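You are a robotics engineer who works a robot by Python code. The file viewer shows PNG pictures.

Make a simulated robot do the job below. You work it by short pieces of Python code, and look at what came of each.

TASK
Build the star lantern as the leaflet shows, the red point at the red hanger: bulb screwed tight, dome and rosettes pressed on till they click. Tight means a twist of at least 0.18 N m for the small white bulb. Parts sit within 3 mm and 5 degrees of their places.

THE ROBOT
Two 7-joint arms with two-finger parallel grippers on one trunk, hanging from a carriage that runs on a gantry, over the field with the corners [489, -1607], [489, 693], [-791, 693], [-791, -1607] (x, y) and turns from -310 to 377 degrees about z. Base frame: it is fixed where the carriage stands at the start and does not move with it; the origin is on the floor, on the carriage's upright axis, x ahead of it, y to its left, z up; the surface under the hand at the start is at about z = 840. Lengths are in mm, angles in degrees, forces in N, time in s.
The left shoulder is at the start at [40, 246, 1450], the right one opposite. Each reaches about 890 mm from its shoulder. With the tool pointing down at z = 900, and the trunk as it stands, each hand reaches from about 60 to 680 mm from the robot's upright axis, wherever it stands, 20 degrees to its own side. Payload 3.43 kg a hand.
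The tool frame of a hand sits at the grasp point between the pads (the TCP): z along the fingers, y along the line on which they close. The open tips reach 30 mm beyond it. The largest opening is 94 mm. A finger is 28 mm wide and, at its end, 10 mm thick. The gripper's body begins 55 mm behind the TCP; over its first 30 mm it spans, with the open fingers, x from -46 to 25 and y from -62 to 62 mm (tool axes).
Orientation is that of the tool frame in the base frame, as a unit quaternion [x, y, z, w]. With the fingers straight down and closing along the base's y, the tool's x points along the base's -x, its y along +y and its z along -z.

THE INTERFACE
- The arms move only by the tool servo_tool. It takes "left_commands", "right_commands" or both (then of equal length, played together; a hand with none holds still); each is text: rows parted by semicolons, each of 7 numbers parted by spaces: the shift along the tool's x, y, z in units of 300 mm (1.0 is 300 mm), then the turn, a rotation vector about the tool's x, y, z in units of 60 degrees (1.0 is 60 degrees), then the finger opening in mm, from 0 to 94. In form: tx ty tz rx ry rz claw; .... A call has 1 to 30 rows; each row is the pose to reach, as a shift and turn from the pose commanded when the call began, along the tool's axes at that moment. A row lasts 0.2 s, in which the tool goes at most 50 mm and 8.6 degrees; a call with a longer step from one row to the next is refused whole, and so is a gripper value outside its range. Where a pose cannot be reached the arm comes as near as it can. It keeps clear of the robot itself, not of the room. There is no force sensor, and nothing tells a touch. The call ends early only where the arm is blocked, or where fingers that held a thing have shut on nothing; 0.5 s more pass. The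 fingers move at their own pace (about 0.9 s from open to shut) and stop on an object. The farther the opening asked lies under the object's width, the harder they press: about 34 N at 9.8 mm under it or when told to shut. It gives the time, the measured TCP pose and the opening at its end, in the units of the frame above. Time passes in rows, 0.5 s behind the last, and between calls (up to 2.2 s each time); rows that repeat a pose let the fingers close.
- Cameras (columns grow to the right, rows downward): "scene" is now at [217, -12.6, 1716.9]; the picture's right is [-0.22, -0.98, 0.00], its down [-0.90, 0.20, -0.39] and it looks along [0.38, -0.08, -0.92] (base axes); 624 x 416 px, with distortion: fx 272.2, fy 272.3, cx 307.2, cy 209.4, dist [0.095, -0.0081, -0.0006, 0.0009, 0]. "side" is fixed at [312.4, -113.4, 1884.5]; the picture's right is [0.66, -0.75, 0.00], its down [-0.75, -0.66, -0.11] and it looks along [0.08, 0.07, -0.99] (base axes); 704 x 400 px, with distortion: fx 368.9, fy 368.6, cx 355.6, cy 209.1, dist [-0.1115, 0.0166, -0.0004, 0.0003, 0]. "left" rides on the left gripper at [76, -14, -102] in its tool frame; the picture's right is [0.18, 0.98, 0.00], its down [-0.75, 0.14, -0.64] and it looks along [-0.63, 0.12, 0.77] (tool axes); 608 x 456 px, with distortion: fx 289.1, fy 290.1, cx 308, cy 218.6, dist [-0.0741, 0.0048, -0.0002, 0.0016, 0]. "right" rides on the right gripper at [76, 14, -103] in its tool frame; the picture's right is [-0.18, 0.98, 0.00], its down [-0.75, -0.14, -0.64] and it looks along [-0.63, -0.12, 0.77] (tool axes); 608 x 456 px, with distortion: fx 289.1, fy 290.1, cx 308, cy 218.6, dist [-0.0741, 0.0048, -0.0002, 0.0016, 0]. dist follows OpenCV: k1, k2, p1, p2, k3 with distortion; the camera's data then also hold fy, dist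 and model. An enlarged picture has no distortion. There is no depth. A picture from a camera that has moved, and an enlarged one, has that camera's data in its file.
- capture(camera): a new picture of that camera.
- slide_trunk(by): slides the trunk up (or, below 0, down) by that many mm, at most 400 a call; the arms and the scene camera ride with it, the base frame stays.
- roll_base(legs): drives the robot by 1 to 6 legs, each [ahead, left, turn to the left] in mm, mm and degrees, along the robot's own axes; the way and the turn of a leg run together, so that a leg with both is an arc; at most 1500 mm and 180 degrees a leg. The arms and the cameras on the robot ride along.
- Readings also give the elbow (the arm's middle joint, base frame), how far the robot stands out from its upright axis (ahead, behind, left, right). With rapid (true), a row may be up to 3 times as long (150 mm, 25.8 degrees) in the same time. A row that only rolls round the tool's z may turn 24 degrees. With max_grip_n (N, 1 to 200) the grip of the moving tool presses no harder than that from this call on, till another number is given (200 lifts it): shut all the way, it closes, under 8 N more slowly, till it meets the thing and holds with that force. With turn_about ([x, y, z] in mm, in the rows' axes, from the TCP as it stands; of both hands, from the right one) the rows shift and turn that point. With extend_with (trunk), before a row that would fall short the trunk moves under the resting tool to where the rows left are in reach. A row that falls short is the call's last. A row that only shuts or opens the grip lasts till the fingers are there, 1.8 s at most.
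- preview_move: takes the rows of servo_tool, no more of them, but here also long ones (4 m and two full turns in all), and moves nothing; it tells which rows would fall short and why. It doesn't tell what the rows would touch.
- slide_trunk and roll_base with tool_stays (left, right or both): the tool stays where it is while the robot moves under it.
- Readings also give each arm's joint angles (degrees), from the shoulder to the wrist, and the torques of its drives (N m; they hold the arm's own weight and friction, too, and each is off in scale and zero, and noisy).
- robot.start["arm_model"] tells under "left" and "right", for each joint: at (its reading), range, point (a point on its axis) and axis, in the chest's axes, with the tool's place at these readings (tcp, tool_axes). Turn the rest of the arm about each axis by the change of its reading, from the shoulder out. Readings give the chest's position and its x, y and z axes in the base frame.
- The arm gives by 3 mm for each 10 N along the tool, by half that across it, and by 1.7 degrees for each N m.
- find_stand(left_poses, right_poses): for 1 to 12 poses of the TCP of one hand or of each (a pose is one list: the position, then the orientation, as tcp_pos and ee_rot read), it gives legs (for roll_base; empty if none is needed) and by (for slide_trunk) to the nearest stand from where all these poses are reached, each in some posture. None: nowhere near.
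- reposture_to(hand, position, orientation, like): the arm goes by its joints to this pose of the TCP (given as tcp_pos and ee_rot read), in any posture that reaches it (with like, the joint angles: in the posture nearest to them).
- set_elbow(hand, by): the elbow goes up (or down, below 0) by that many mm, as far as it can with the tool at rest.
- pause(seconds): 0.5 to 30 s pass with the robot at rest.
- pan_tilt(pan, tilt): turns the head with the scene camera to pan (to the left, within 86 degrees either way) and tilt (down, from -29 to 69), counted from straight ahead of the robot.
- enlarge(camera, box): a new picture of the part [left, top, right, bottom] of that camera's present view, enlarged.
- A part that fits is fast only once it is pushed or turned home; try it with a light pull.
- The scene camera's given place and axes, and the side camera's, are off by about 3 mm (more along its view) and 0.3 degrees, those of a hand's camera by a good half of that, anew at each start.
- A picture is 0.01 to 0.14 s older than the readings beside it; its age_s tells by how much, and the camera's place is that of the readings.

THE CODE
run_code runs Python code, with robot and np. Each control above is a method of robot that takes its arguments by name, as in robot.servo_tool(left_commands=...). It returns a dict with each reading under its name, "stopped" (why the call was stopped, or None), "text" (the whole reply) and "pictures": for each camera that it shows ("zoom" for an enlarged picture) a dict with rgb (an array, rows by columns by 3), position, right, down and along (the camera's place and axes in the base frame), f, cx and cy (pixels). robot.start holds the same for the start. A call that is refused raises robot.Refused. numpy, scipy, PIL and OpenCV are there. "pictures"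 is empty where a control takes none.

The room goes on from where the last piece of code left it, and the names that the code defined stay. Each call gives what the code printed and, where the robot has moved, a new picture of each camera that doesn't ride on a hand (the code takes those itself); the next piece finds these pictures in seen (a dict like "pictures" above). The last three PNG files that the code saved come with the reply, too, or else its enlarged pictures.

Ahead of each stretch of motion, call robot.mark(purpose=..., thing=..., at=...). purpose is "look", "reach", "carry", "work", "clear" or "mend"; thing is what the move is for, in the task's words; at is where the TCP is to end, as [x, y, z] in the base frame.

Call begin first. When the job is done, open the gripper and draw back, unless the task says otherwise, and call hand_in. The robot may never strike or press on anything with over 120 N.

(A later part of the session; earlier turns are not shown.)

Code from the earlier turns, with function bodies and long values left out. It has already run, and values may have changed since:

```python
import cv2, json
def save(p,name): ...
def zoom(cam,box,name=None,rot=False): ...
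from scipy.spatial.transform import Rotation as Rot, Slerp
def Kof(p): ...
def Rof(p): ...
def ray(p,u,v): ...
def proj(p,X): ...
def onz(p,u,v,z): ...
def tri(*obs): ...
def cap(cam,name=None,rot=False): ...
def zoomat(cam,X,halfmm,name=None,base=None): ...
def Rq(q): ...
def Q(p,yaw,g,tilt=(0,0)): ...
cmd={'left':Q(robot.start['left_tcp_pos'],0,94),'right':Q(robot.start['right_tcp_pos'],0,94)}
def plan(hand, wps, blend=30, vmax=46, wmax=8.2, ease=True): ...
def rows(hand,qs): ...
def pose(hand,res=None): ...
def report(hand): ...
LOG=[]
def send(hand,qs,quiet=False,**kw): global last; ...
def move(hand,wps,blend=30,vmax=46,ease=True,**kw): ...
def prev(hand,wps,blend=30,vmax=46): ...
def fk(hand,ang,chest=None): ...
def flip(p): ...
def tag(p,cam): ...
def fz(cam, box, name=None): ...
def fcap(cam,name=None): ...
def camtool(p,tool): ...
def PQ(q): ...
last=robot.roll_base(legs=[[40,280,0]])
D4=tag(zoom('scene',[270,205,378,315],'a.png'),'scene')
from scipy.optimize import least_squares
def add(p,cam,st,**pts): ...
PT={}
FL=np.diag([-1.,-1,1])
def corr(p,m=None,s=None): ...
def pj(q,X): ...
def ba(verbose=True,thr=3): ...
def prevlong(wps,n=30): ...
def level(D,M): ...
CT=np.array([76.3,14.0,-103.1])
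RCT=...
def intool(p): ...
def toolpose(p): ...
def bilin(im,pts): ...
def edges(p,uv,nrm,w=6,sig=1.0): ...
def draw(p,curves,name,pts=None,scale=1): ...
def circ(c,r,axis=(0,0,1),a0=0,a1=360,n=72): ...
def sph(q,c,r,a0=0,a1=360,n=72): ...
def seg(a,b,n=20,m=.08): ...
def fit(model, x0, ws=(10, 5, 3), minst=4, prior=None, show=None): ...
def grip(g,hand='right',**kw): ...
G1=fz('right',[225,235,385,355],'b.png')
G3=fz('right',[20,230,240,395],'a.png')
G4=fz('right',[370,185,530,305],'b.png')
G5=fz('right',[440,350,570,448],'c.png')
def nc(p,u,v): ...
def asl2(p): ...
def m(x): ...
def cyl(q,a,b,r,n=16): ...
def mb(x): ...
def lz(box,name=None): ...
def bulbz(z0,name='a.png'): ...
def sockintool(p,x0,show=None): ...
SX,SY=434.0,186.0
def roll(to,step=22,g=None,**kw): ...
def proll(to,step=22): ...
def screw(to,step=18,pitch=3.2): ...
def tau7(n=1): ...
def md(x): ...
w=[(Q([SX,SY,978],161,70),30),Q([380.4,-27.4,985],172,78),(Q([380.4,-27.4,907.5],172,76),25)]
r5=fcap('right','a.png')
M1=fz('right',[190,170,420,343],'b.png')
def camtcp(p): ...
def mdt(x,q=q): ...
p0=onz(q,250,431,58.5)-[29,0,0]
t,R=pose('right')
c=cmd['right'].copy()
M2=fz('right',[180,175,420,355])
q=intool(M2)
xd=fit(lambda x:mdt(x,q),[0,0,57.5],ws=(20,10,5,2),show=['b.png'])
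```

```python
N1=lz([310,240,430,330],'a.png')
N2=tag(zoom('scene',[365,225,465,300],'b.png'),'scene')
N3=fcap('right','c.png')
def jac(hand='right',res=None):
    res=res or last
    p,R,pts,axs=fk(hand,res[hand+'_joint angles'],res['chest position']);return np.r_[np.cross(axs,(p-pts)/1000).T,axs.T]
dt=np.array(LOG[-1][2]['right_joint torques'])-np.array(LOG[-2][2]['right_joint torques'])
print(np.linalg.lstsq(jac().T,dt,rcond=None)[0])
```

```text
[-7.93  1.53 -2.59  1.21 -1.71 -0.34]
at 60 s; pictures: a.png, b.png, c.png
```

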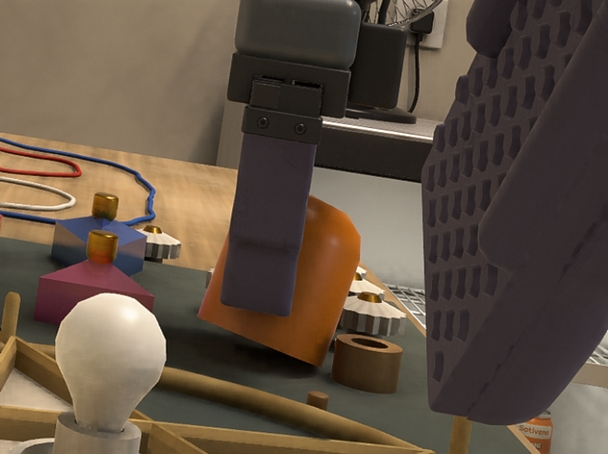

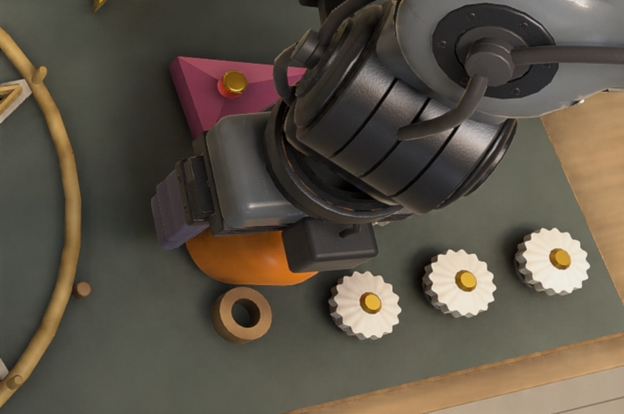

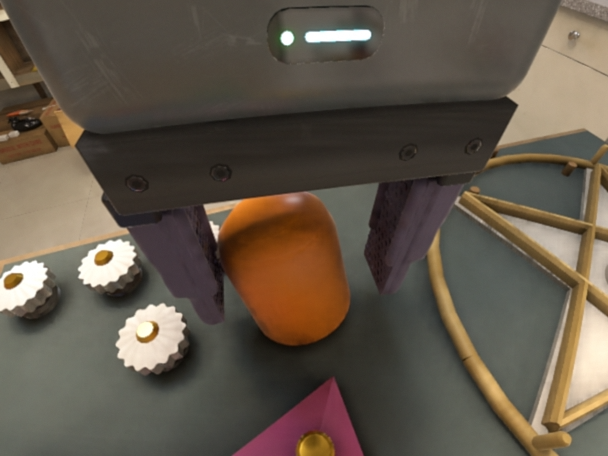

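```python
t2=(pose('right')[0]+camtcp(M2))/2;R2=pose('right')[1]
def toworld(p,t,R):
    q=intool(p);q=dict(q);q['position']=t+R.apply(q['position'])
    for k in('right','down','along'): q[k]=R.apply(q[k])
    return q
qa=toworld(M2,t2,R2);qb=corr(N1)
def mdw(x):
    b=x[:3];ax=np.array([x[3],x[4],1]);ax/=np.linalg.norm(ax)
    return [(qa,circ(b,29.08,ax,-60,60,50))]+[(qa,s) for s in cyl(qa,b,b+ax*45,29.08)]+[(qb,circ(b,29.08,ax,10,170,40))]+[(qb,s) for s in cyl(qb,b,b+ax*30,29.08)]
b0,e=tri((qb,260,342),(qa,306,300));print(b0,e)
xw=fit(mdw,[368,-33,860,-.3,-.15],ws=(25,15,8,4,2),show=['a.png','b.png'])
ax=np.array([xw[3],xw[4],1]);ax/=np.linalg.norm(ax)
for h in(0,30,55,70): print(h,R2.inv().apply(xw[:3]+ax*h-t2))
fz('right',[170,195,290,330],'c.png')
```

```text
[362.79 -37.07 858.63] [0.2 0.2]
   fit [365.01 -37.74 858.45  -0.24  -0.18] median px 0.15 n 139
0 [-3.65 -1.88 51.45]
30 [-9.65  4.62 22.78]
55 [-14.64  10.04  -1.11]
70 [-17.63  13.29 -15.45]
at 60 s; pictures: a.png, b.png, c.png
```

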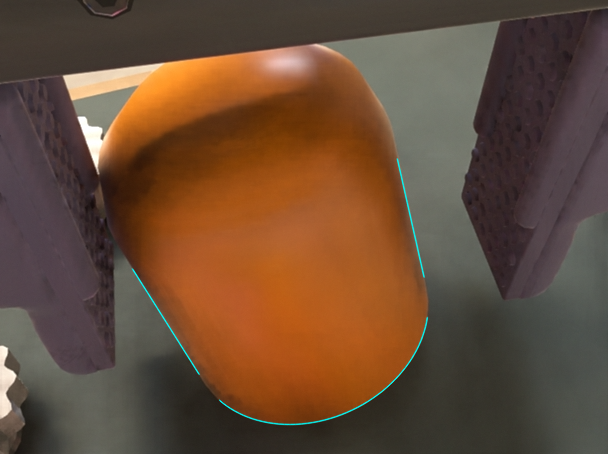

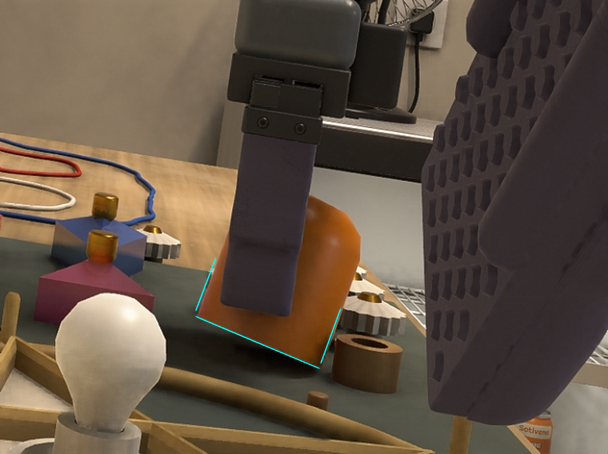

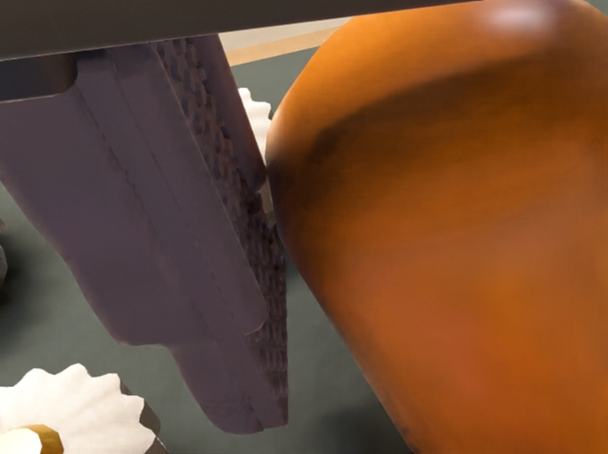

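```python
robot.mark(purpose='mend',thing='dome',at=[380.4,-28.4,908.5])
move('right',[(Q([380.0,-28.4,908.3],172,76),6)],ease=False)
grip(92)
M2=fz('right',[180,175,420,355]);q=intool(M2)
xd=fit(lambda x:mdt(x,q),[-15,8,58],ws=(25,10,5,2),show=['b.png'])
print(camtcp(M2)-cmd['right'][:3])
N1=lz([310,240,430,330],'a.png')
```

```text
right t 61.1 tcp [380.2 -29.6 910.5] err [ 0.2 -1.2  2.2] rot err [-0.22  0.13  0.2 ] gap 77.4 stopped None
   q [65.2, 56.0, -112.0, 104.0, -50.9, -23.0, -39.3] tau [19.79, 3.42, 2.52, 4.12, 0.71, -0.17, -0.06] elbow [269.1, -227.3, 1350.4] chest [40.2, 282.2, 1450.1]
right t 61.6 tcp [382.2 -29.1 910.7] err [ 2.2 -0.7  2.4] rot err [-0.11  0.01  0.2 ] gap 92.1 stopped None
   q [65.2, 56.0, -111.9, 103.9, -50.6, -22.8, -39.6] tau [18.92, 4.1, 2.24, 5.29, 0.34, -0.08, -0.04] elbow [270.1, -230.1, 1350.2] chest [40.4, 282.3, 1450.1]
   fit [-15.01  10.4   52.11] median px 0.34 n 62
[ 2.19 -1.14  1.04]
at 62 s; pictures: scene, side, b.png, a.png
```

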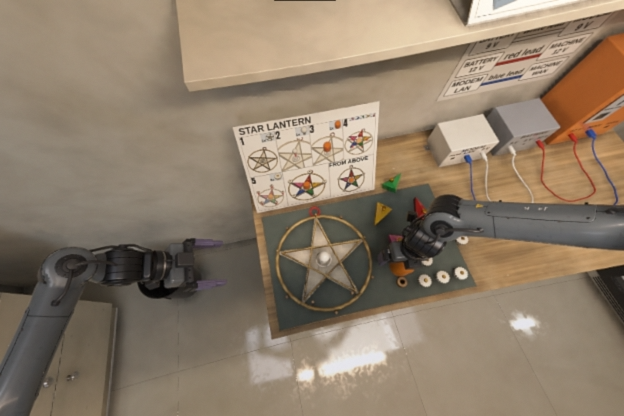

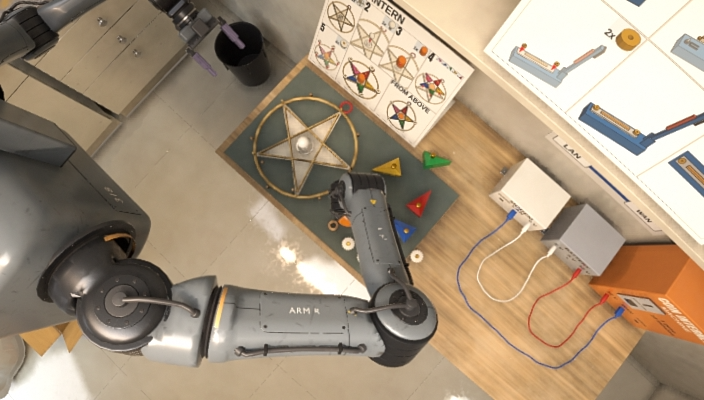

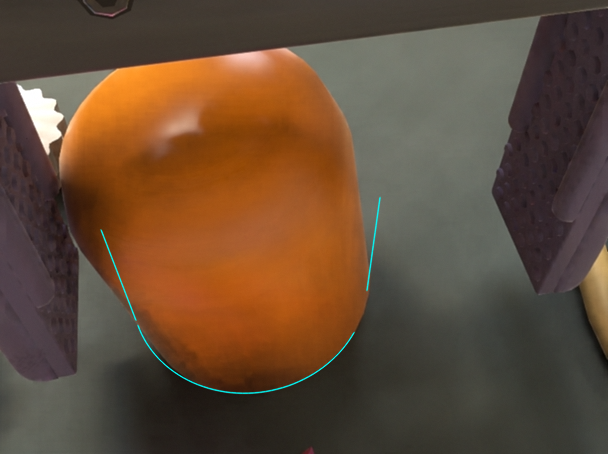

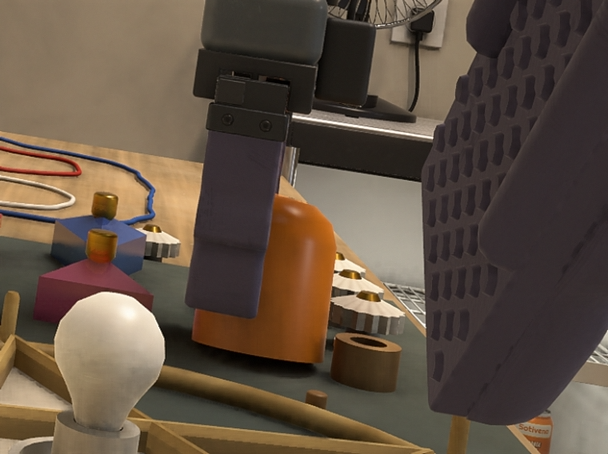

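```python
robot.mark(purpose='mend',thing='dome',at=[380.5,-24,916])
move('right',[(Q([380.5,-24,916],172,92),4)],ease=False)
M2=fz('right',[180,175,420,355]);q=intool(M2)
xd=fit(lambda x:mdt(x,q),[-15,14,65],ws=(25,10,5,2),show=['b.png'])
print(camtcp(M2)-cmd['right'][:3])
N1=lz([310,240,430,330],'a.png')
```

```text
right t 62.7 tcp [380.9 -24.  917.2] err [0.4 0.  1.2] rot err [ 0.11 -0.01  0.2 ] gap 92.1 stopped None
   q [65.7, 56.2, -111.5, 105.3, -51.7, -23.0, -38.5] tau [20.99, 3.94, 2.64, 5.73, 0.02, -0.33, -0.03] elbow [269.3, -228.5, 1350.8] chest [38.9, 281.8, 1450.2]
   fit [-15.16  14.04  65.79] median px 0.21 n 82
[0.07 0.11 0.27]
at 63 s; pictures: scene, side, b.png, a.png
```

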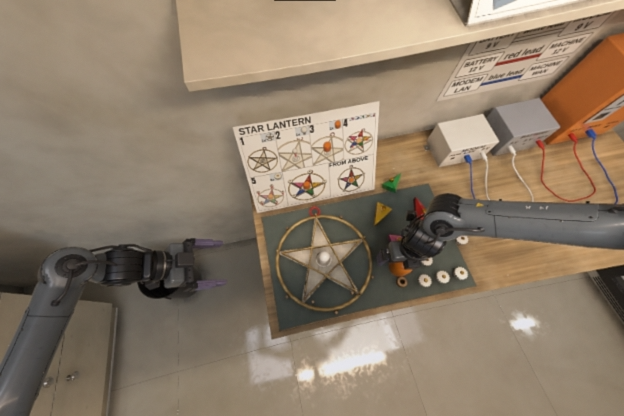

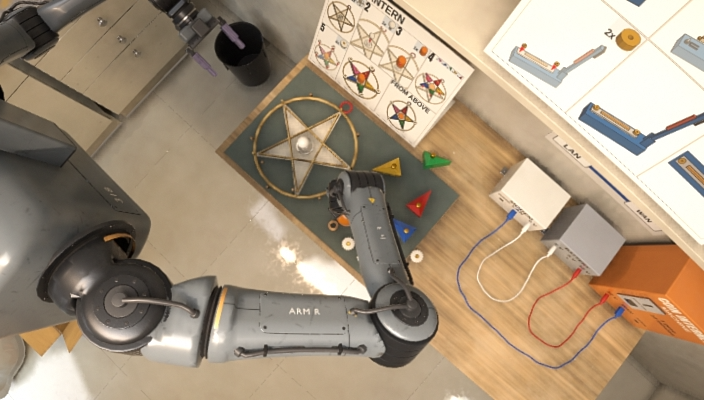

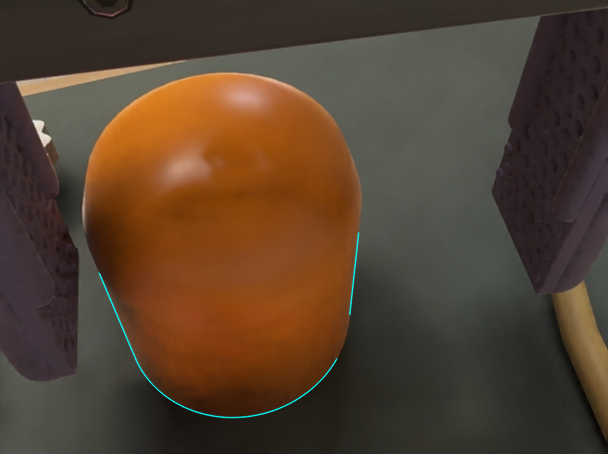

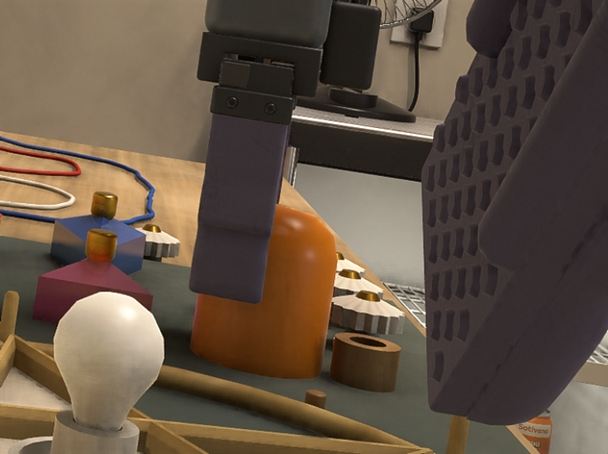

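```python
PC=np.array([0.2,-0.3])
def shifted(dxy,z=None,g=None,yaw=None):
    q=cmd['right'].copy();q[:2]+=Rq(q).apply([dxy[0],dxy[1],0])[:2]
    if z is not None:q[2]=z
    if g is not None:q[6]=g
    if yaw is not None:q[3]=yaw
    return q
g=shifted(xd[:2]-PC,z=909);g1=g.copy();g1[2]=915
robot.mark(purpose='reach',thing='dome',at=list(g[:3]))
move('right',[(g1,10),(g,8)],blend=5,ease=False)
M2=fz('right',[180,175,420,355]);q=intool(M2)
xd=fit(lambda x:mdt(x,q),[0,0,58.8],ws=(15,10,5,2),show=['b.png'])
if np.linalg.norm(xd[:2]-PC)<2 and abs(xd[2]-58.8)<2:
    grip(0,max_grip_n=28)
    M3=fz('right',[180,175,420,355]);q=intool(M3)
    xd=fit(lambda x:mdt(x,q)[:1],xd,ws=(8,5,2),prior=[3,3,.1],show=['a.png'])
```

```text
right t 63.8 tcp [365.8 -37.6 909.3] err [ 2.51 -1.54  0.3 ] rot err [ 0.11 -0.01  0.2 ] gap 92.1 stopped None
   q [65.7, 58.5, -114.1, 106.5, -48.7, -23.7, -40.3] tau [18.79, 3.84, 2.11, 4.97, 0.17, -0.31, -0.09] elbow [262.3, -236.5, 1353.7] chest [38.9, 281.8, 1449.8]
   fit [-0.73 -1.14 58.82] median px 0.03 n 68
right t 65.4 tcp [365.9 -37.6 909.2] err [ 2.61 -1.54  0.2 ] rot err [ 0.11 -0.01  0.2 ] gap 57.1 stopped None
   q [65.7, 58.5, -114.1, 106.5, -48.7, -23.7, -40.3] tau [18.9, 3.42, 2.05, 5.7, 0.12, -0.28, -0.06] elbow [262.3, -236.5, 1353.7] chest [38.9, 281.8, 1449.8]
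   fit [-0.92 -0.45 58.82] median px 0.04 n 39
at 65 s; pictures: scene, side, b.png, a.png
```

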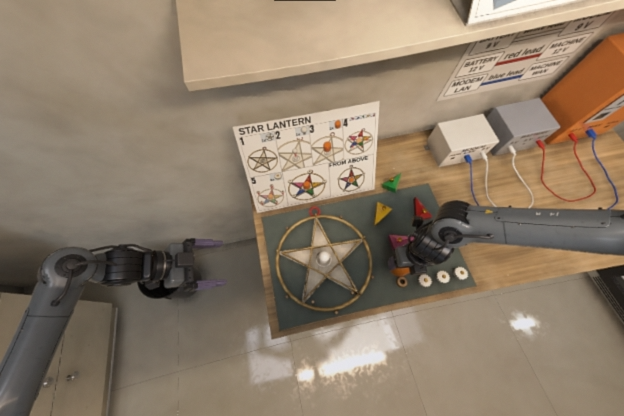

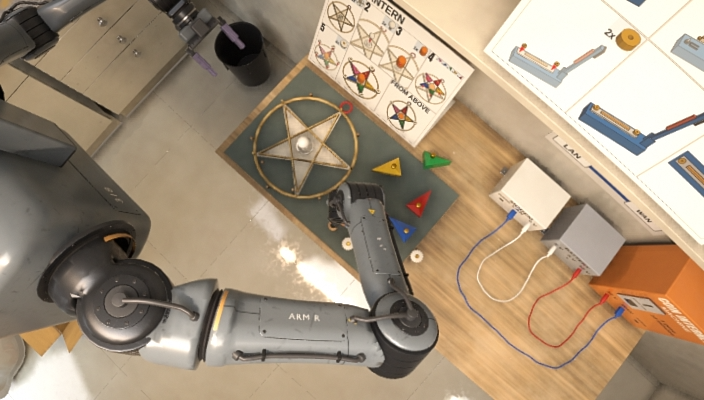

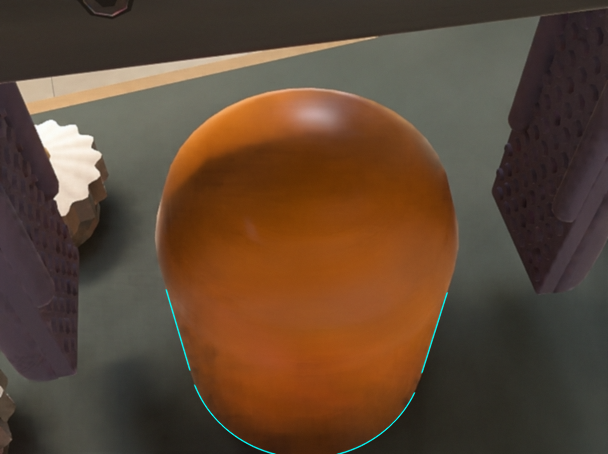

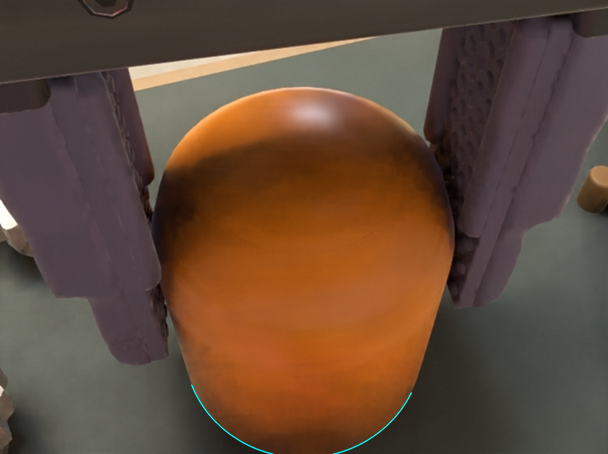

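```python
def plan(hand,wps,blend=30,vmax=46,wmax=8.2,ease=True,acc=14):
    qs=[cmd[hand].copy()];vs=[]
    for w in wps:
        if isinstance(w,tuple): qs.append(np.array(w[0],float));vs.append(w[1])
        else: qs.append(np.array(w,float));vs.append(vmax)
    n=len(qs); L=[max(np.linalg.norm(qs[i+1][:3]-qs[i][:3]),1e-6) for i in range(n-1)]
    bl=blend if hasattr(blend,'__len__') else [blend]*(n-2)
    D=[qs[0]];V=[]
    def line(a,b,v):
        if np.allclose(a,b): return
        for s in np.linspace(0,1,81)[1:]: D.append(a+(b-a)*s);V.append(v)
    for i in range(1,n-1):
        a=qs[i]+(qs[i-1]-qs[i])*min(.5,bl[i-1]/L[i-1]); b=qs[i]+(qs[i+1]-qs[i])*min(.5,bl[i-1]/L[i])
        line(D[-1],a,vs[i-1])
        if np.allclose(a,b): continue
        for s in np.linspace(0,1,21)[1:]: D.append((1-s)**2*a+2*s*(1-s)*qs[i]+s*s*b);V.append(vs[i-1]*(1-s)+vs[i]*s)
    line(D[-1],qs[-1],vs[-1])
    D=np.array(D);V=np.array(V,float)
    Rs=Rot.from_rotvec(np.radians(np.c_[D[:,4:6],np.zeros(len(D))]))*Rot.from_euler('z',D[:,3:4],degrees=True)
    d=np.diff(D[:,:3],axis=0);dp=np.linalg.norm(d,axis=1)+1e-9; da=np.degrees((Rs[1:]*Rs[:-1].inv()).magnitude())
    if ease:
        u=d/dp[:,None];k=np.r_[0,np.linalg.norm(np.diff(u,axis=0),axis=1)/((dp[1:]+dp[:-1])/2)]
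        V=np.minimum(V,np.maximum(np.sqrt(acc/(k+1e-9)),4));V[0]=min(V[0],7);V[-1]=min(V[-1],3)
        for i in range(1,len(V)): V[i]=min(V[i],np.sqrt(V[i-1]**2+2*acc*dp[i]))
        for i in range(len(V)-2,-1,-1): V[i]=min(V[i],np.sqrt(V[i+1]**2+2*acc*dp[i]))
    dt=np.maximum.reduce([dp/V,da/wmax,np.abs(np.diff(D[:,6]))/20])+1e-9
    t=np.r_[0,np.cumsum(dt)];T=t[-1];N=max(1,int(np.ceil(T-1e-4)))
    out=np.array([[np.interp(s,t,D[:,k]) for k in range(7)] for s in np.linspace(0,T,N+1)[1:]])
    return out
q=corr(D4)
pins=np.array([onz(q,*uv,878.25) for uv in [(280,36),(134,174),(229,369),(448,334),(465,122)]])
def framefrom(pins):
    c=pins.mean(0);a=np.degrees(np.arctan2(*(pins-c)[:,1::-1].T))-np.arange(5)*72;a=(a+180)%360-180
    return c,a.mean(),np.linalg.norm((pins-c)[:,:2],axis=1).mean()
print(framefrom(pins),framefrom(np.array([PT['pin'+k] for k in 'RPBGY'])))
FC=framefrom(pins)[0]
tgt=FC[:2]-Rq(cmd['right']).apply([xd[0],xd[1],0])[:2]-[1,-.3]
robot.mark(purpose='carry',thing='dome',at=[*tgt,914])
c=cmd['right']
move('right',[(Q([c[0],c[1],985],172,0),35),Q([*tgt,992],172,0),(Q([*tgt,982],172,0),10)],blend=[40,10])
M4=fz('right',[180,215,420,395],'a.png')
N1=lz([265,255,395,353],'b.png')
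```

```text
(array([434.78, 184.87, 878.25]), np.float64(-3.341617156847201), np.float64(146.67632666779198)) (array([433.93, 185.74, 878.26]), np.float64(-0.030907830896381938), np.float64(147.16441506876123))
right t 68.2 tcp [436.7 183.7 982.4] err [ 2.07 -0.9   0.4 ] rot err [ 0.11 -0.01  0.2 ] gap 57.1 stopped None
   q [72.9, 24.9, -105.2, 99.0, -69.9, -18.7, -9.3] tau [27.28, 0.45, 3.68, 5.37, 0.2, -0.32, -0.07] elbow [381.0, -82.3, 1349.5] chest [38.9, 281.8, 1450.5]
at 68 s; pictures: scene, side, a.png, b.png
```

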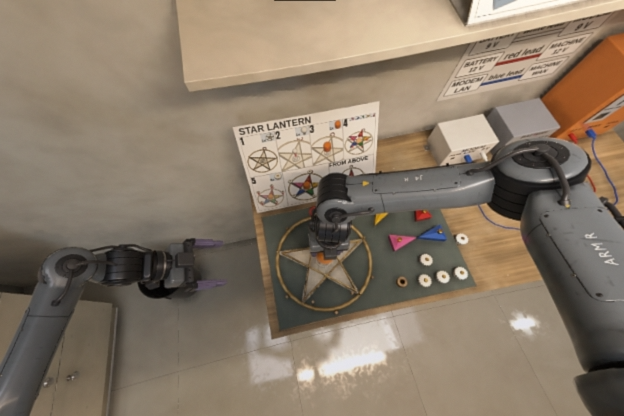

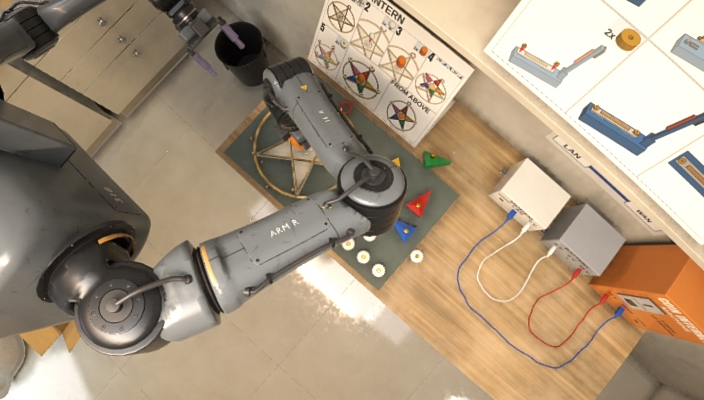

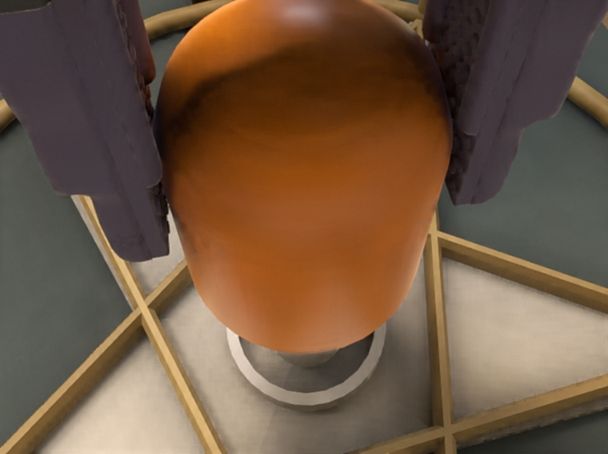

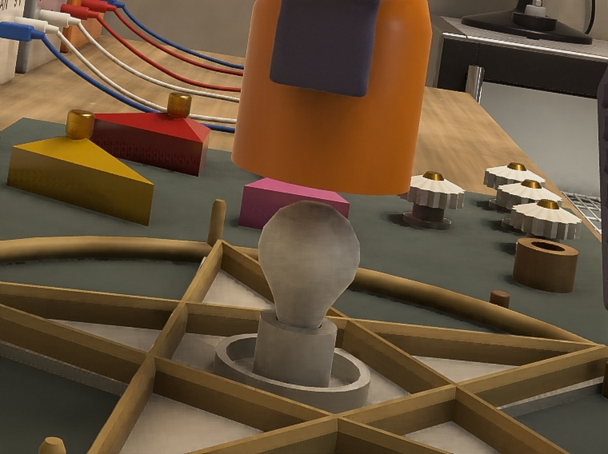

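```python
q=intool(M4)
xd=fit(lambda x:mdt(x,q)[:1],xd,ws=(8,5,2),prior=[3,3,.1])
xs=fit(lambda x:[(q,circ(x,21.78,a0=-85,a1=85)),(q,circ(x,25.15,a0=-85,a1=85))],[-2,-1,120.5],ws=(5,3,2),prior=[5,5,.5],show=['a.png'])
cr=np.array([onz(q,*uv,xs[2]-2.5) for uv in [(144,307),(447,430),(434,230)]]);print(cr,np.linalg.norm(cr[:,:2]-xs[:2],axis=1))
CR=cr-xs
g=shifted(xs[:2]-xd[:2],z=cmd['right'][2]-(xs[2]-xd[2])+5);print(g)
g1=g.copy();g1[2]+=30
move('right',[(g1,15),(g,15)],blend=10)
M5=fz('right',[150,215,470,455],'b.png')
N1=lz([281,287,383,364],'c.png')
```

```text
fit [-0.95 -0.46 58.83] median px 0.21 n 53
   fit [ -0.92  -1.53 120.28] median px 0.22 n 140
[[-12.84  48.19 117.78]
 [ 38.17 -35.01 117.78]
 [-21.43 -49.74 117.78]] [51.13 51.47 52.39]
[434.81 185.66 925.55 172.     0.     0.     0.  ]
right t 69.5 tcp [435.2 185.9 926.1] err [0.39 0.24 0.55] rot err [ 0.11 -0.01  0.2 ] gap 57.1 stopped None
   q [67.5, 22.4, -107.8, 91.0, -63.4, -21.1, -15.3] tau [26.03, 0.21, 3.27, 5.25, 0.15, -0.29, -0.04] elbow [376.4, -65.9, 1316.0] chest [38.9, 281.8, 1450.5]
at 70 s; pictures: scene, side, a.png, b.png, c.png
```

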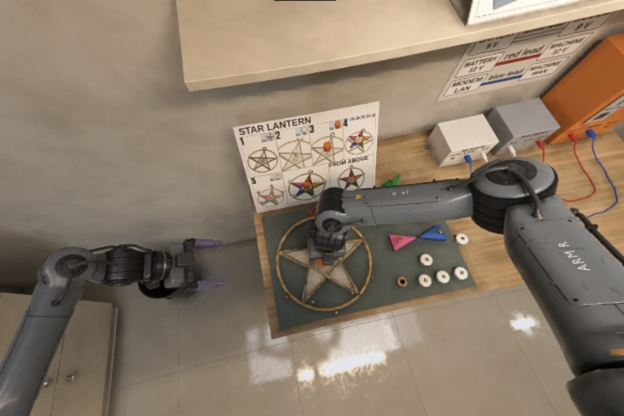

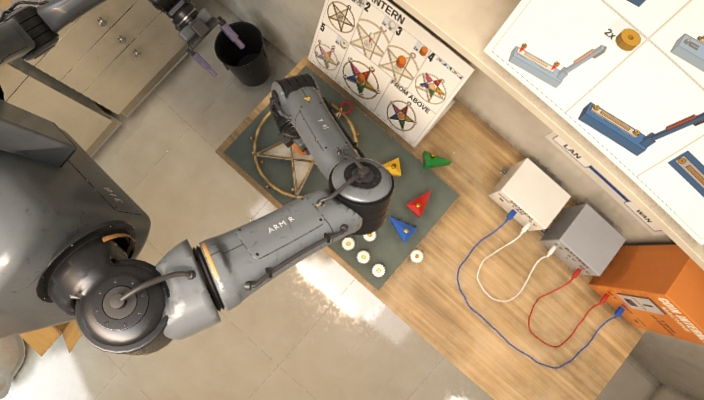

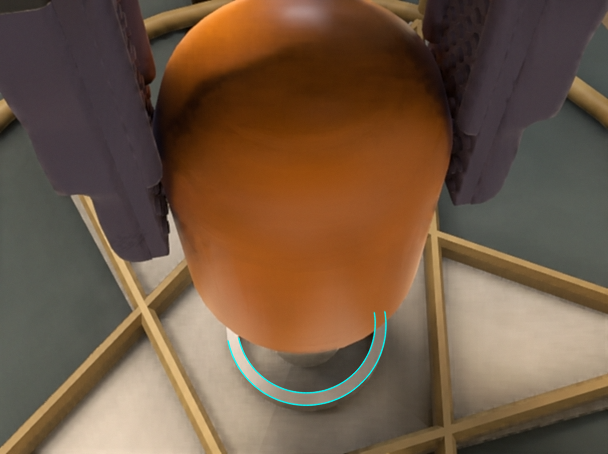

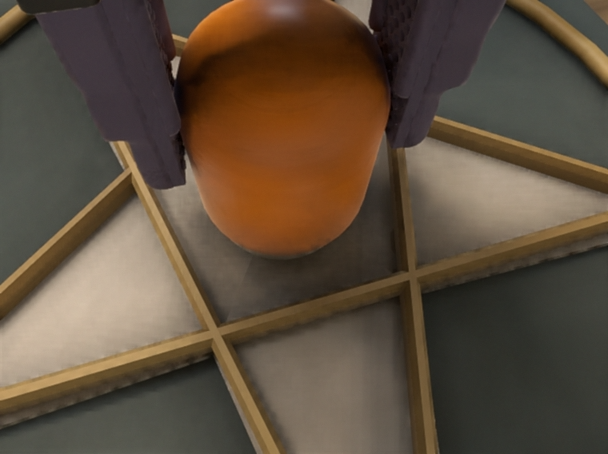

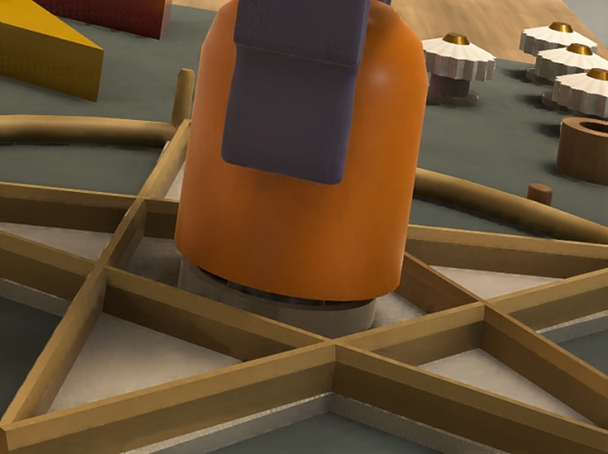

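```python
RIN=41.5;ZW=864.4;WW=2.3
def leveled(p):
    # picture with axes as the base's, origin at the TCP
    return toworld(p,np.zeros(3),Rlev(p))
def Rlev(p):
    Rc=Rot.from_matrix((FL@Rof(p)).T@RCT.T); return Rot.concatenate([Rc,p['tool'][1]]).mean()
def wallpts():
    # (wall k, position s along it)
    out=[];half=RIN*np.tan(np.radians(72));xc=RIN*np.tan(np.radians(36))
    for k in range(5):
        for a,b in((-half+10,-xc-4),(-xc+4,xc-4),(xc+4,half-10)): out.append((k,np.linspace(a,b,int((b-a)/2))))
    return out
def wall(x,k,s,off,rin=None):
    a=np.radians(x[3]+72*k);n=np.array([np.cos(a),np.sin(a),0]);t=np.array([-n[1],n[0],0])
    return np.array(x[:3])+n*((rin or RIN)+off)+s[:,None]*t
def iswood(q,uv):
    H,W=q['rgb'].shape[:2];ins=(uv[:,0]>4)&(uv[:,0]<W-5)&(uv[:,1]>4)&(uv[:,1]<H-5)
    hsv=cv2.cvtColor(cv2.GaussianBlur(q['rgb'],(0,0),1),cv2.COLOR_RGB2HSV);u=np.clip(uv.round().astype(int),0,[W-1,H-1]);h=hsv[u[:,1],u[:,0]]
    return ins&(h[:,0]>=15)&(h[:,0]<=23)&(h[:,1]>95)&(h[:,1]<200)
def fitframe(qs,x0,show=None,free=False,ws=(8,4,2),skip=()):
    x=np.array(list(x0)+[RIN,WW])
    for w in ws:
        vis=[]
        for q in qs:
            for i,(k,s) in enumerate(wallpts()):
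                C=wall(x,k,s,0);ok=iswood(q,pj(q,C))&((C-q['position'])@q['along']>20)
                if ok.sum()>3 and i not in skip: vis.append((q,k,s[ok]))
        import io,contextlib
        with contextlib.redirect_stdout(io.StringIO()) as so:
            x=fit(lambda y:[(q,wall(y,k,s,o*y[5]/2,y[4])) for q,k,s in vis for o in(-1,1)],x,ws=(w,),minst=3,prior=[5,5,2,3]+([1,1] if free and w<4 else [.001,.001]),show=show if w==ws[-1] else None)
    print('frame',so.getvalue().strip());return x
for p,c0,a0 in((G1,np.array([434.03,185.87,ZW])-toolpose(G1)[0],0),):
    fitframe([leveled(G1),leveled(G3),leveled(G4),leveled(G5)],[*c0,0],free=True,ws=(4,3,2))
    print('socket',Rlev(G1).apply([0.1,.49,67.71]))
x4=fitframe([leveled(M4)],[*Rlev(M4).apply(xs-[0,0,2.5]),-3.3],free=True,ws=(3,2,2),show=['a.png']);print('seat',Rlev(M4).apply(xs))
q=leveled(M5)
def initframe(q,pts,z):
    # pts: {crossing index: uv}; crossing i lies at angle 36+72 i
    X={i:onz(q,*uv,z) for i,uv in pts.items()};rc=RIN/np.cos(np.radians(36))
    f=lambda y:np.concatenate([y[:2]+rc*np.array([np.cos(np.radians(y[2]+36+72*i)),np.sin(np.radians(y[2]+36+72*i))])-P_[:2] for i,P_ in X.items()])
    y=least_squares(f,[0,0,-3]).x;return [y[0],y[1],z,y[2]]
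x0=initframe(q,{0:(412,274),-1:(215,331)},-61.5);print(x0)
x5=fitframe([q],x0,ws=(3,2,2),show=['b.png'])
qq=intool(M5);xd=fit(lambda x:mdt(x,qq)[:1],xd,ws=(4,2),prior=[3,3,.1]);print('dome',Rlev(M5).apply(xd))
qb=corr(N1)
fit(lambda x:[(qb,s) for s in cyl(qb,[x[0],185,856],[x[0],185,861.5],25.15)]+[(qb,s) for s in cyl(qb,[x[1],185,x[2]],[x[1],185,x[2]+20],29.08)]+[(qb,circ([x[1],185,x[2]],29.08,a0=20,a1=160))],[435,435,867],ws=(6,3,2),show=['c.png'])
```

```text
frame fit [ -0.62  -7.13 -94.85  -0.06  45.58   2.29] median px 0.03 n 172
socket [  0.63  -0.02 -67.71]
frame fit [  -0.85    1.89 -117.57   -3.38   41.79    2.18] median px 0.04 n 277
seat [  -0.66    1.87 -120.28]
[np.float64(0.39926030482856434), np.float64(0.1610585994297015), -61.5, np.float64(-3.6271593120724033)]
frame fit [  1.06  -0.33 -59.15  -3.37  41.5    2.3 ] median px 0.29 n 418
   fit [-0.87 -0.49 58.82] median px 0.25 n 53
dome [ -0.78   0.73 -58.82]
   fit [434.94 433.56 866.3 ] median px 0.24 n 136
at 70 s; pictures: a.png, b.png, c.png
```

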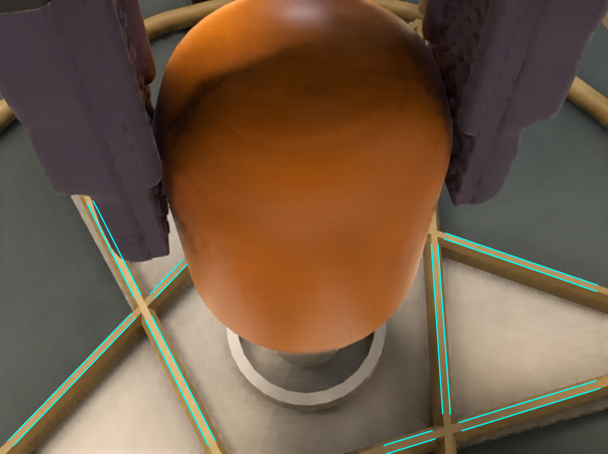

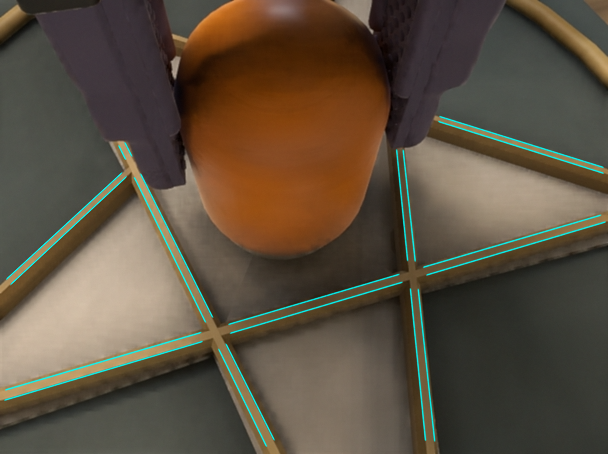

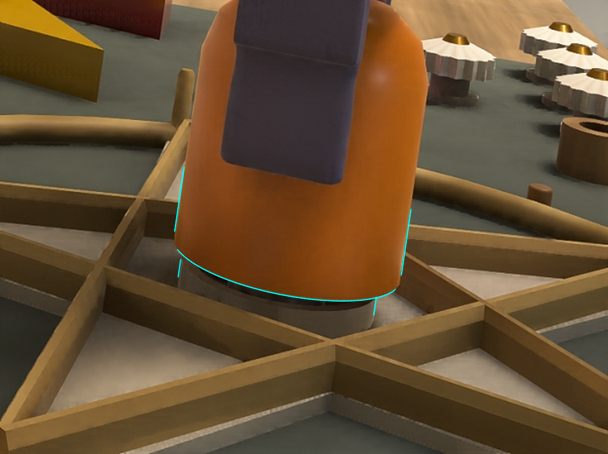

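```python
RIN=41.72;WW=2.2
c=cmd['right'].copy();DX,DY=c[0]+.9,c[1]-.6
TAU0=np.array(last['right_joint torques'])
def fzest(ref=None):
    d=np.array(last['right_joint torques'])-(TAU0 if ref is None else ref);J=jac()[:3].T;wt=1/np.array([.5,.4,.3,.35,.08,.08,.04])
    F=np.linalg.lstsq(J*wt[:,None],d*wt,rcond=None)[0];print('   push of the hand (N)',F);return F
send('right',[Q([DX,DY,923.5],172,0),Q([DX,DY,921],172,0),Q([DX,DY,918],172,0)]);fzest()
def domez(z0,name='c.png'):
    qb=corr(lz([281,287,383,364]))
    return fit(lambda x:[(qb,s) for s in cyl(qb,[x[0],185,x[1]+10],[x[0],185,x[1]+40],29.08)]+[(qb,circ([x[0],185,x[1]],29.08,a0=100,a1=165))],[435,z0],ws=(8,3,2),show=[name])
domez(859.5)
M6=fz('right',[150,215,470,455],'b.png')
fitframe([leveled(M6)],[-.7,.7,-54,-3.37],ws=(6,3,2))
```

```text
right t 70.4 tcp [435.5 186.  916.8] err [-0.21  0.94 -1.2 ] rot err [ 0.23 -0.02  0.2 ] gap 57.1 stopped None
   q [66.9, 22.1, -108.1, 89.5, -62.4, -21.1, -16.5] tau [27.26, -0.25, 3.02, 5.63, 0.15, -0.33, -0.05] elbow [373.8, -62.8, 1310.9] chest [38.9, 281.8, 1450.5]
   push of the hand (N) [ 0.04 -0.05  1.12]
   fit [435.53 857.57] median px 0.54 n 94
frame fit [ -1.27   0.7  -52.35  -3.38  41.72   2.2 ] median px 0.23 n 396
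at 70 s; pictures: scene, side, c.png, b.png
```

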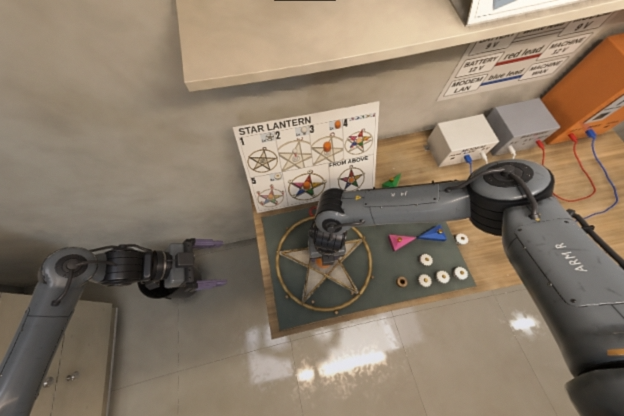

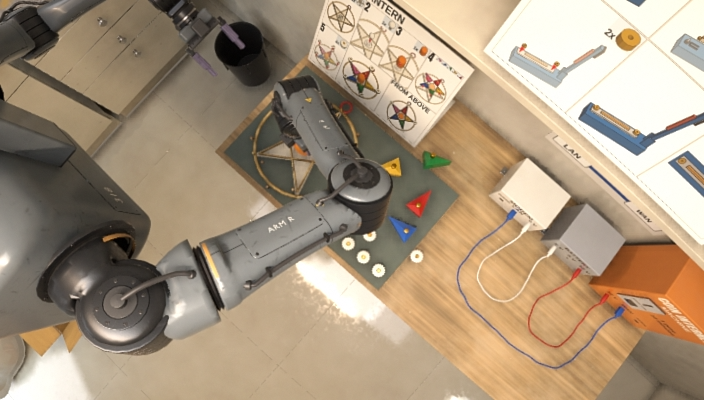

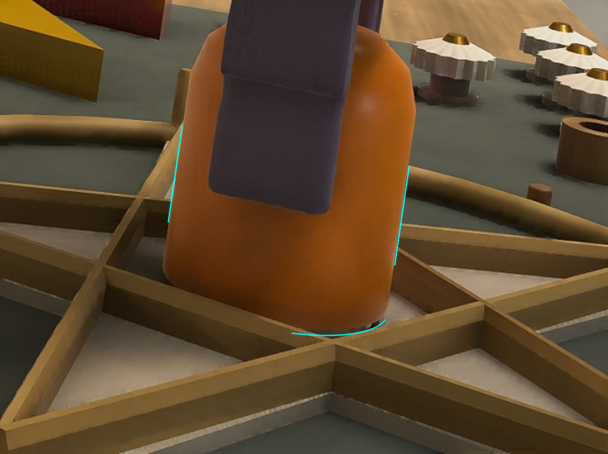

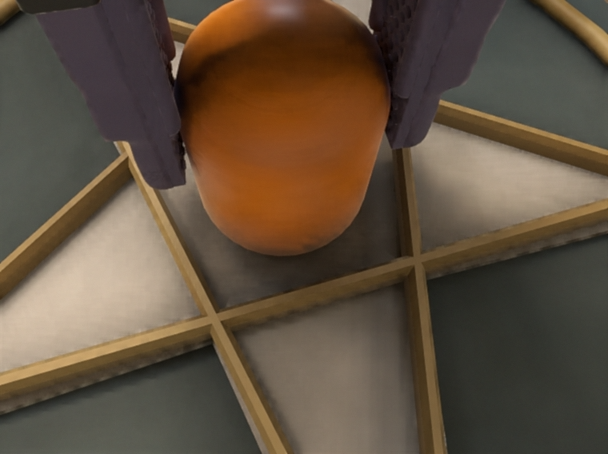

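```python
robot.mark(purpose='work',thing='dome',at=[DX,DY,914])
send('right',[Q([DX,DY,z],172,0) for z in(915,912.5,910,908)]);fzest()
domez(855)
def domecheck(z0,name='b.png'):
    M=fz('right',[150,215,470,455],name);qq=intool(M)
    xf=fitframe([leveled(M)],[-1,.7,z0,-3.37],ws=(6,3,2))
    x=fit(lambda x:mdt(x,qq)[:1],[-.9,-.47,58.8],ws=(6,3,2),prior=[.05,3,3])
    print('dome rim below wall tops',x[2]+xf[2]);return xf,x
domecheck(-49)
```

```text
right t 71.4 tcp [436.4 186.2 914.4] err [0.69 1.14 6.4 ] rot err [-0.  -0.   0.2] gap 57.1 stopped None
   q [66.4, 21.7, -108.3, 88.9, -62.2, -21.3, -16.7] tau [20.69, 0.52, 0.98, 0.73, 0.96, -0.75, -0.12] elbow [374.8, -61.7, 1312.2] chest [39.6, 281.8, 1451.1]
   push of the hand (N) [  4.22   1.86 -18.83]
   fit [434.67 855.45] median px 0.52 n 68
frame fit [ -0.62   0.41 -48.7   -3.33  41.72   2.2 ] median px 0.23 n 390
   fit [-0.9  -0.44 58.89] median px 0.23 n 53
dome rim below wall tops 10.19208949289326
at 71 s; pictures: scene, side, c.png, b.png
```

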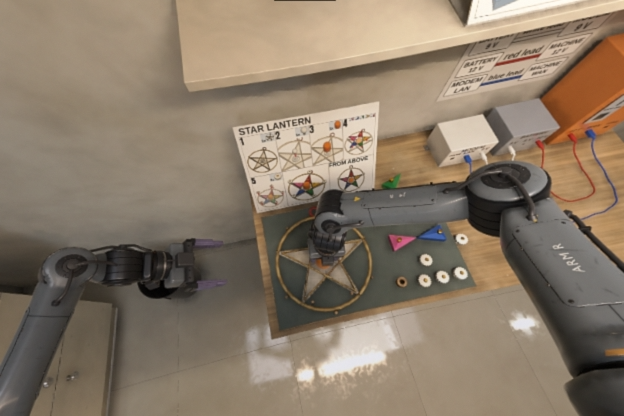

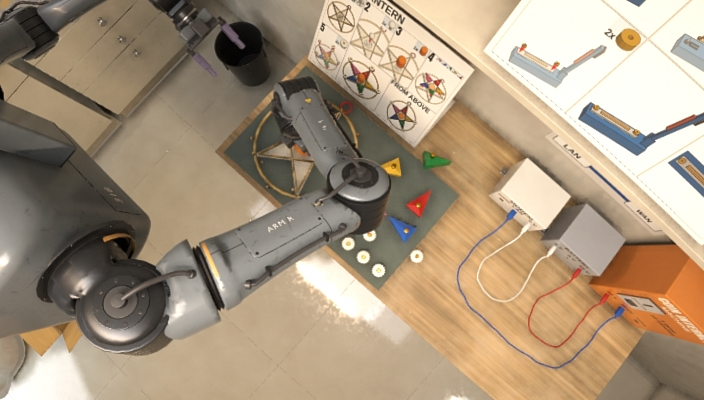

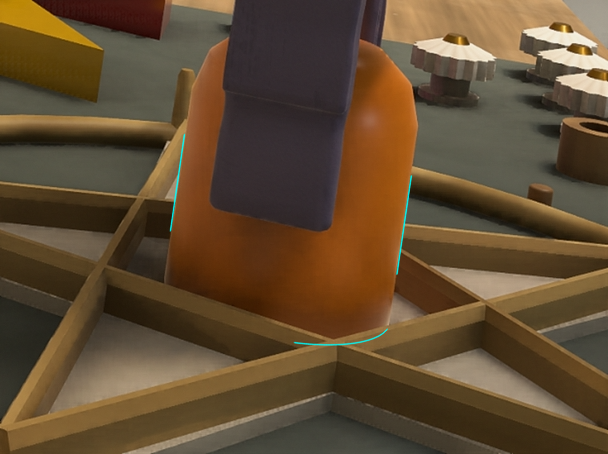

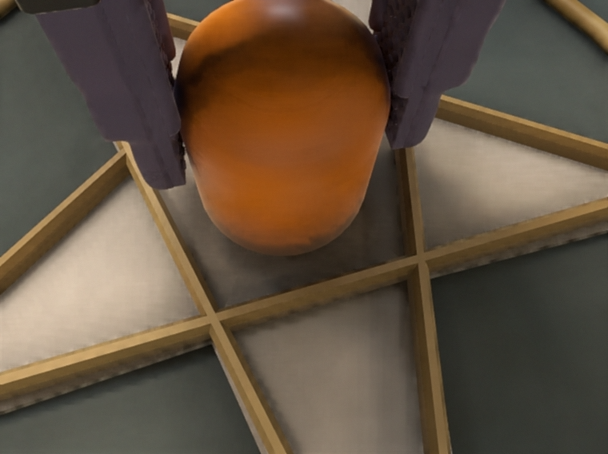

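```python
send('right',[Q([DX,DY,z],172,0) for z in(912,915,917)]);fzest()
domecheck(-49.5)
lz([215,270,445,420],'c.png')
```

```text
right t 72.4 tcp [435.7 184.6 916.8] err [-0.01 -0.46 -0.2 ] rot err [0.12 0.11 0.2 ] gap 57.1 stopped None
   q [66.7, 22.1, -108.0, 89.4, -62.5, -21.1, -16.5] tau [28.58, -0.64, 3.79, 5.11, 0.26, -0.42, -0.07] elbow [372.6, -64.2, 1313.7] chest [39.5, 282.1, 1450.7]
   push of the hand (N) [0.88 0.11 3.03]
frame fit [ -0.69   0.59 -48.64  -3.31  41.72   2.2 ] median px 0.25 n 402
   fit [-0.9  -0.45 58.96] median px 0.05 n 53
dome rim below wall tops 10.324802362082004
at 72 s; pictures: scene, side, b.png, c.png
```

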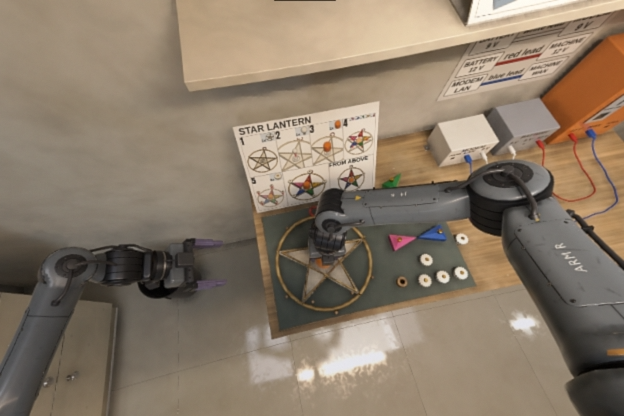

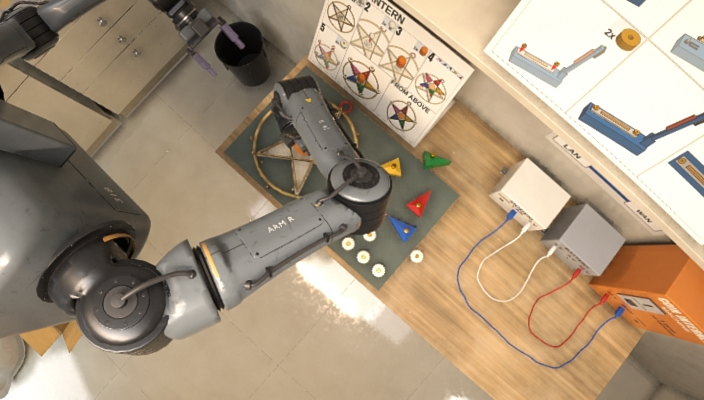

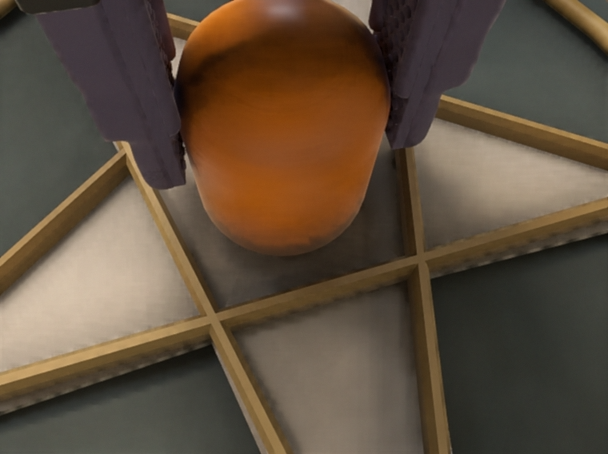

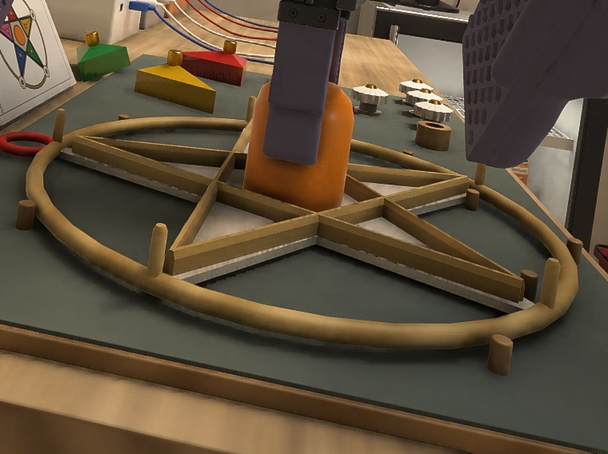

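```python
send('right',[Q([DX,DY,913.5],172,0)],quiet=True)
robot.mark(purpose='clear',thing='dome',at=[DX,DY,975])
grip(78,quiet=True)
K=PT['redK'];print(K)
robot.mark(purpose='reach',thing='red point',at=[K[0],K[1],909.5])
def route(frm,to,ztop,g,zhover,yaw,gs=.25):
    c=cmd['right'];a=Q([c[0],c[1],ztop],c[3],c[6]);b=Q([to[0],to[1],max(zhover+20,ztop-10)],yaw,g)
    return [(a,35),b,(Q([to[0],to[1],zhover],yaw,g),20)]
def setgrip(qs,g,i):
    qs[:i,6]=cmd['right'][6];qs[i:,6]=g;return qs
qs=plan('right',route(None,K-[.6,0,0],978,34,934,180),blend=[25,20]);qs=setgrip(qs,34,5);print(qs[:6])
send('right',qs)
P1=fz('right',[190,265,440,455],'a.png')
D7=tag(zoom('scene',[270,205,378,315],'c.png'),'scene')
```

```text
[ 513.77 -167.64  892.21]
[[435.71 185.06 926.83 172.     0.     0.    78.  ]
 [435.71 185.06 952.61 172.     0.     0.    78.  ]
 [436.92 179.57 970.9  172.12   0.     0.    78.  ]
 [440.29 164.2  977.25 172.47   0.     0.    78.  ]
 [446.65 135.26 976.59 173.13   0.     0.    78.  ]
 [455.79  93.61 975.41 174.07   0.     0.    34.  ]]
right t 77.2 tcp [ 515.5 -165.3  935.2] err [2.33 2.34 1.2 ] rot err [-0.11  0.    0.11] gap 34.1 stopped None
   q [73.2, 53.3, -112.3, 72.7, -53.0, 0.3, -68.4] tau [27.27, 3.78, 2.71, 1.27, 0.17, -0.31, -0.01] elbow [294.4, -219.2, 1375.9] chest [39.7, 282.7, 1449.9]
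at 77 s; pictures: scene, side, a.png, c.png
```

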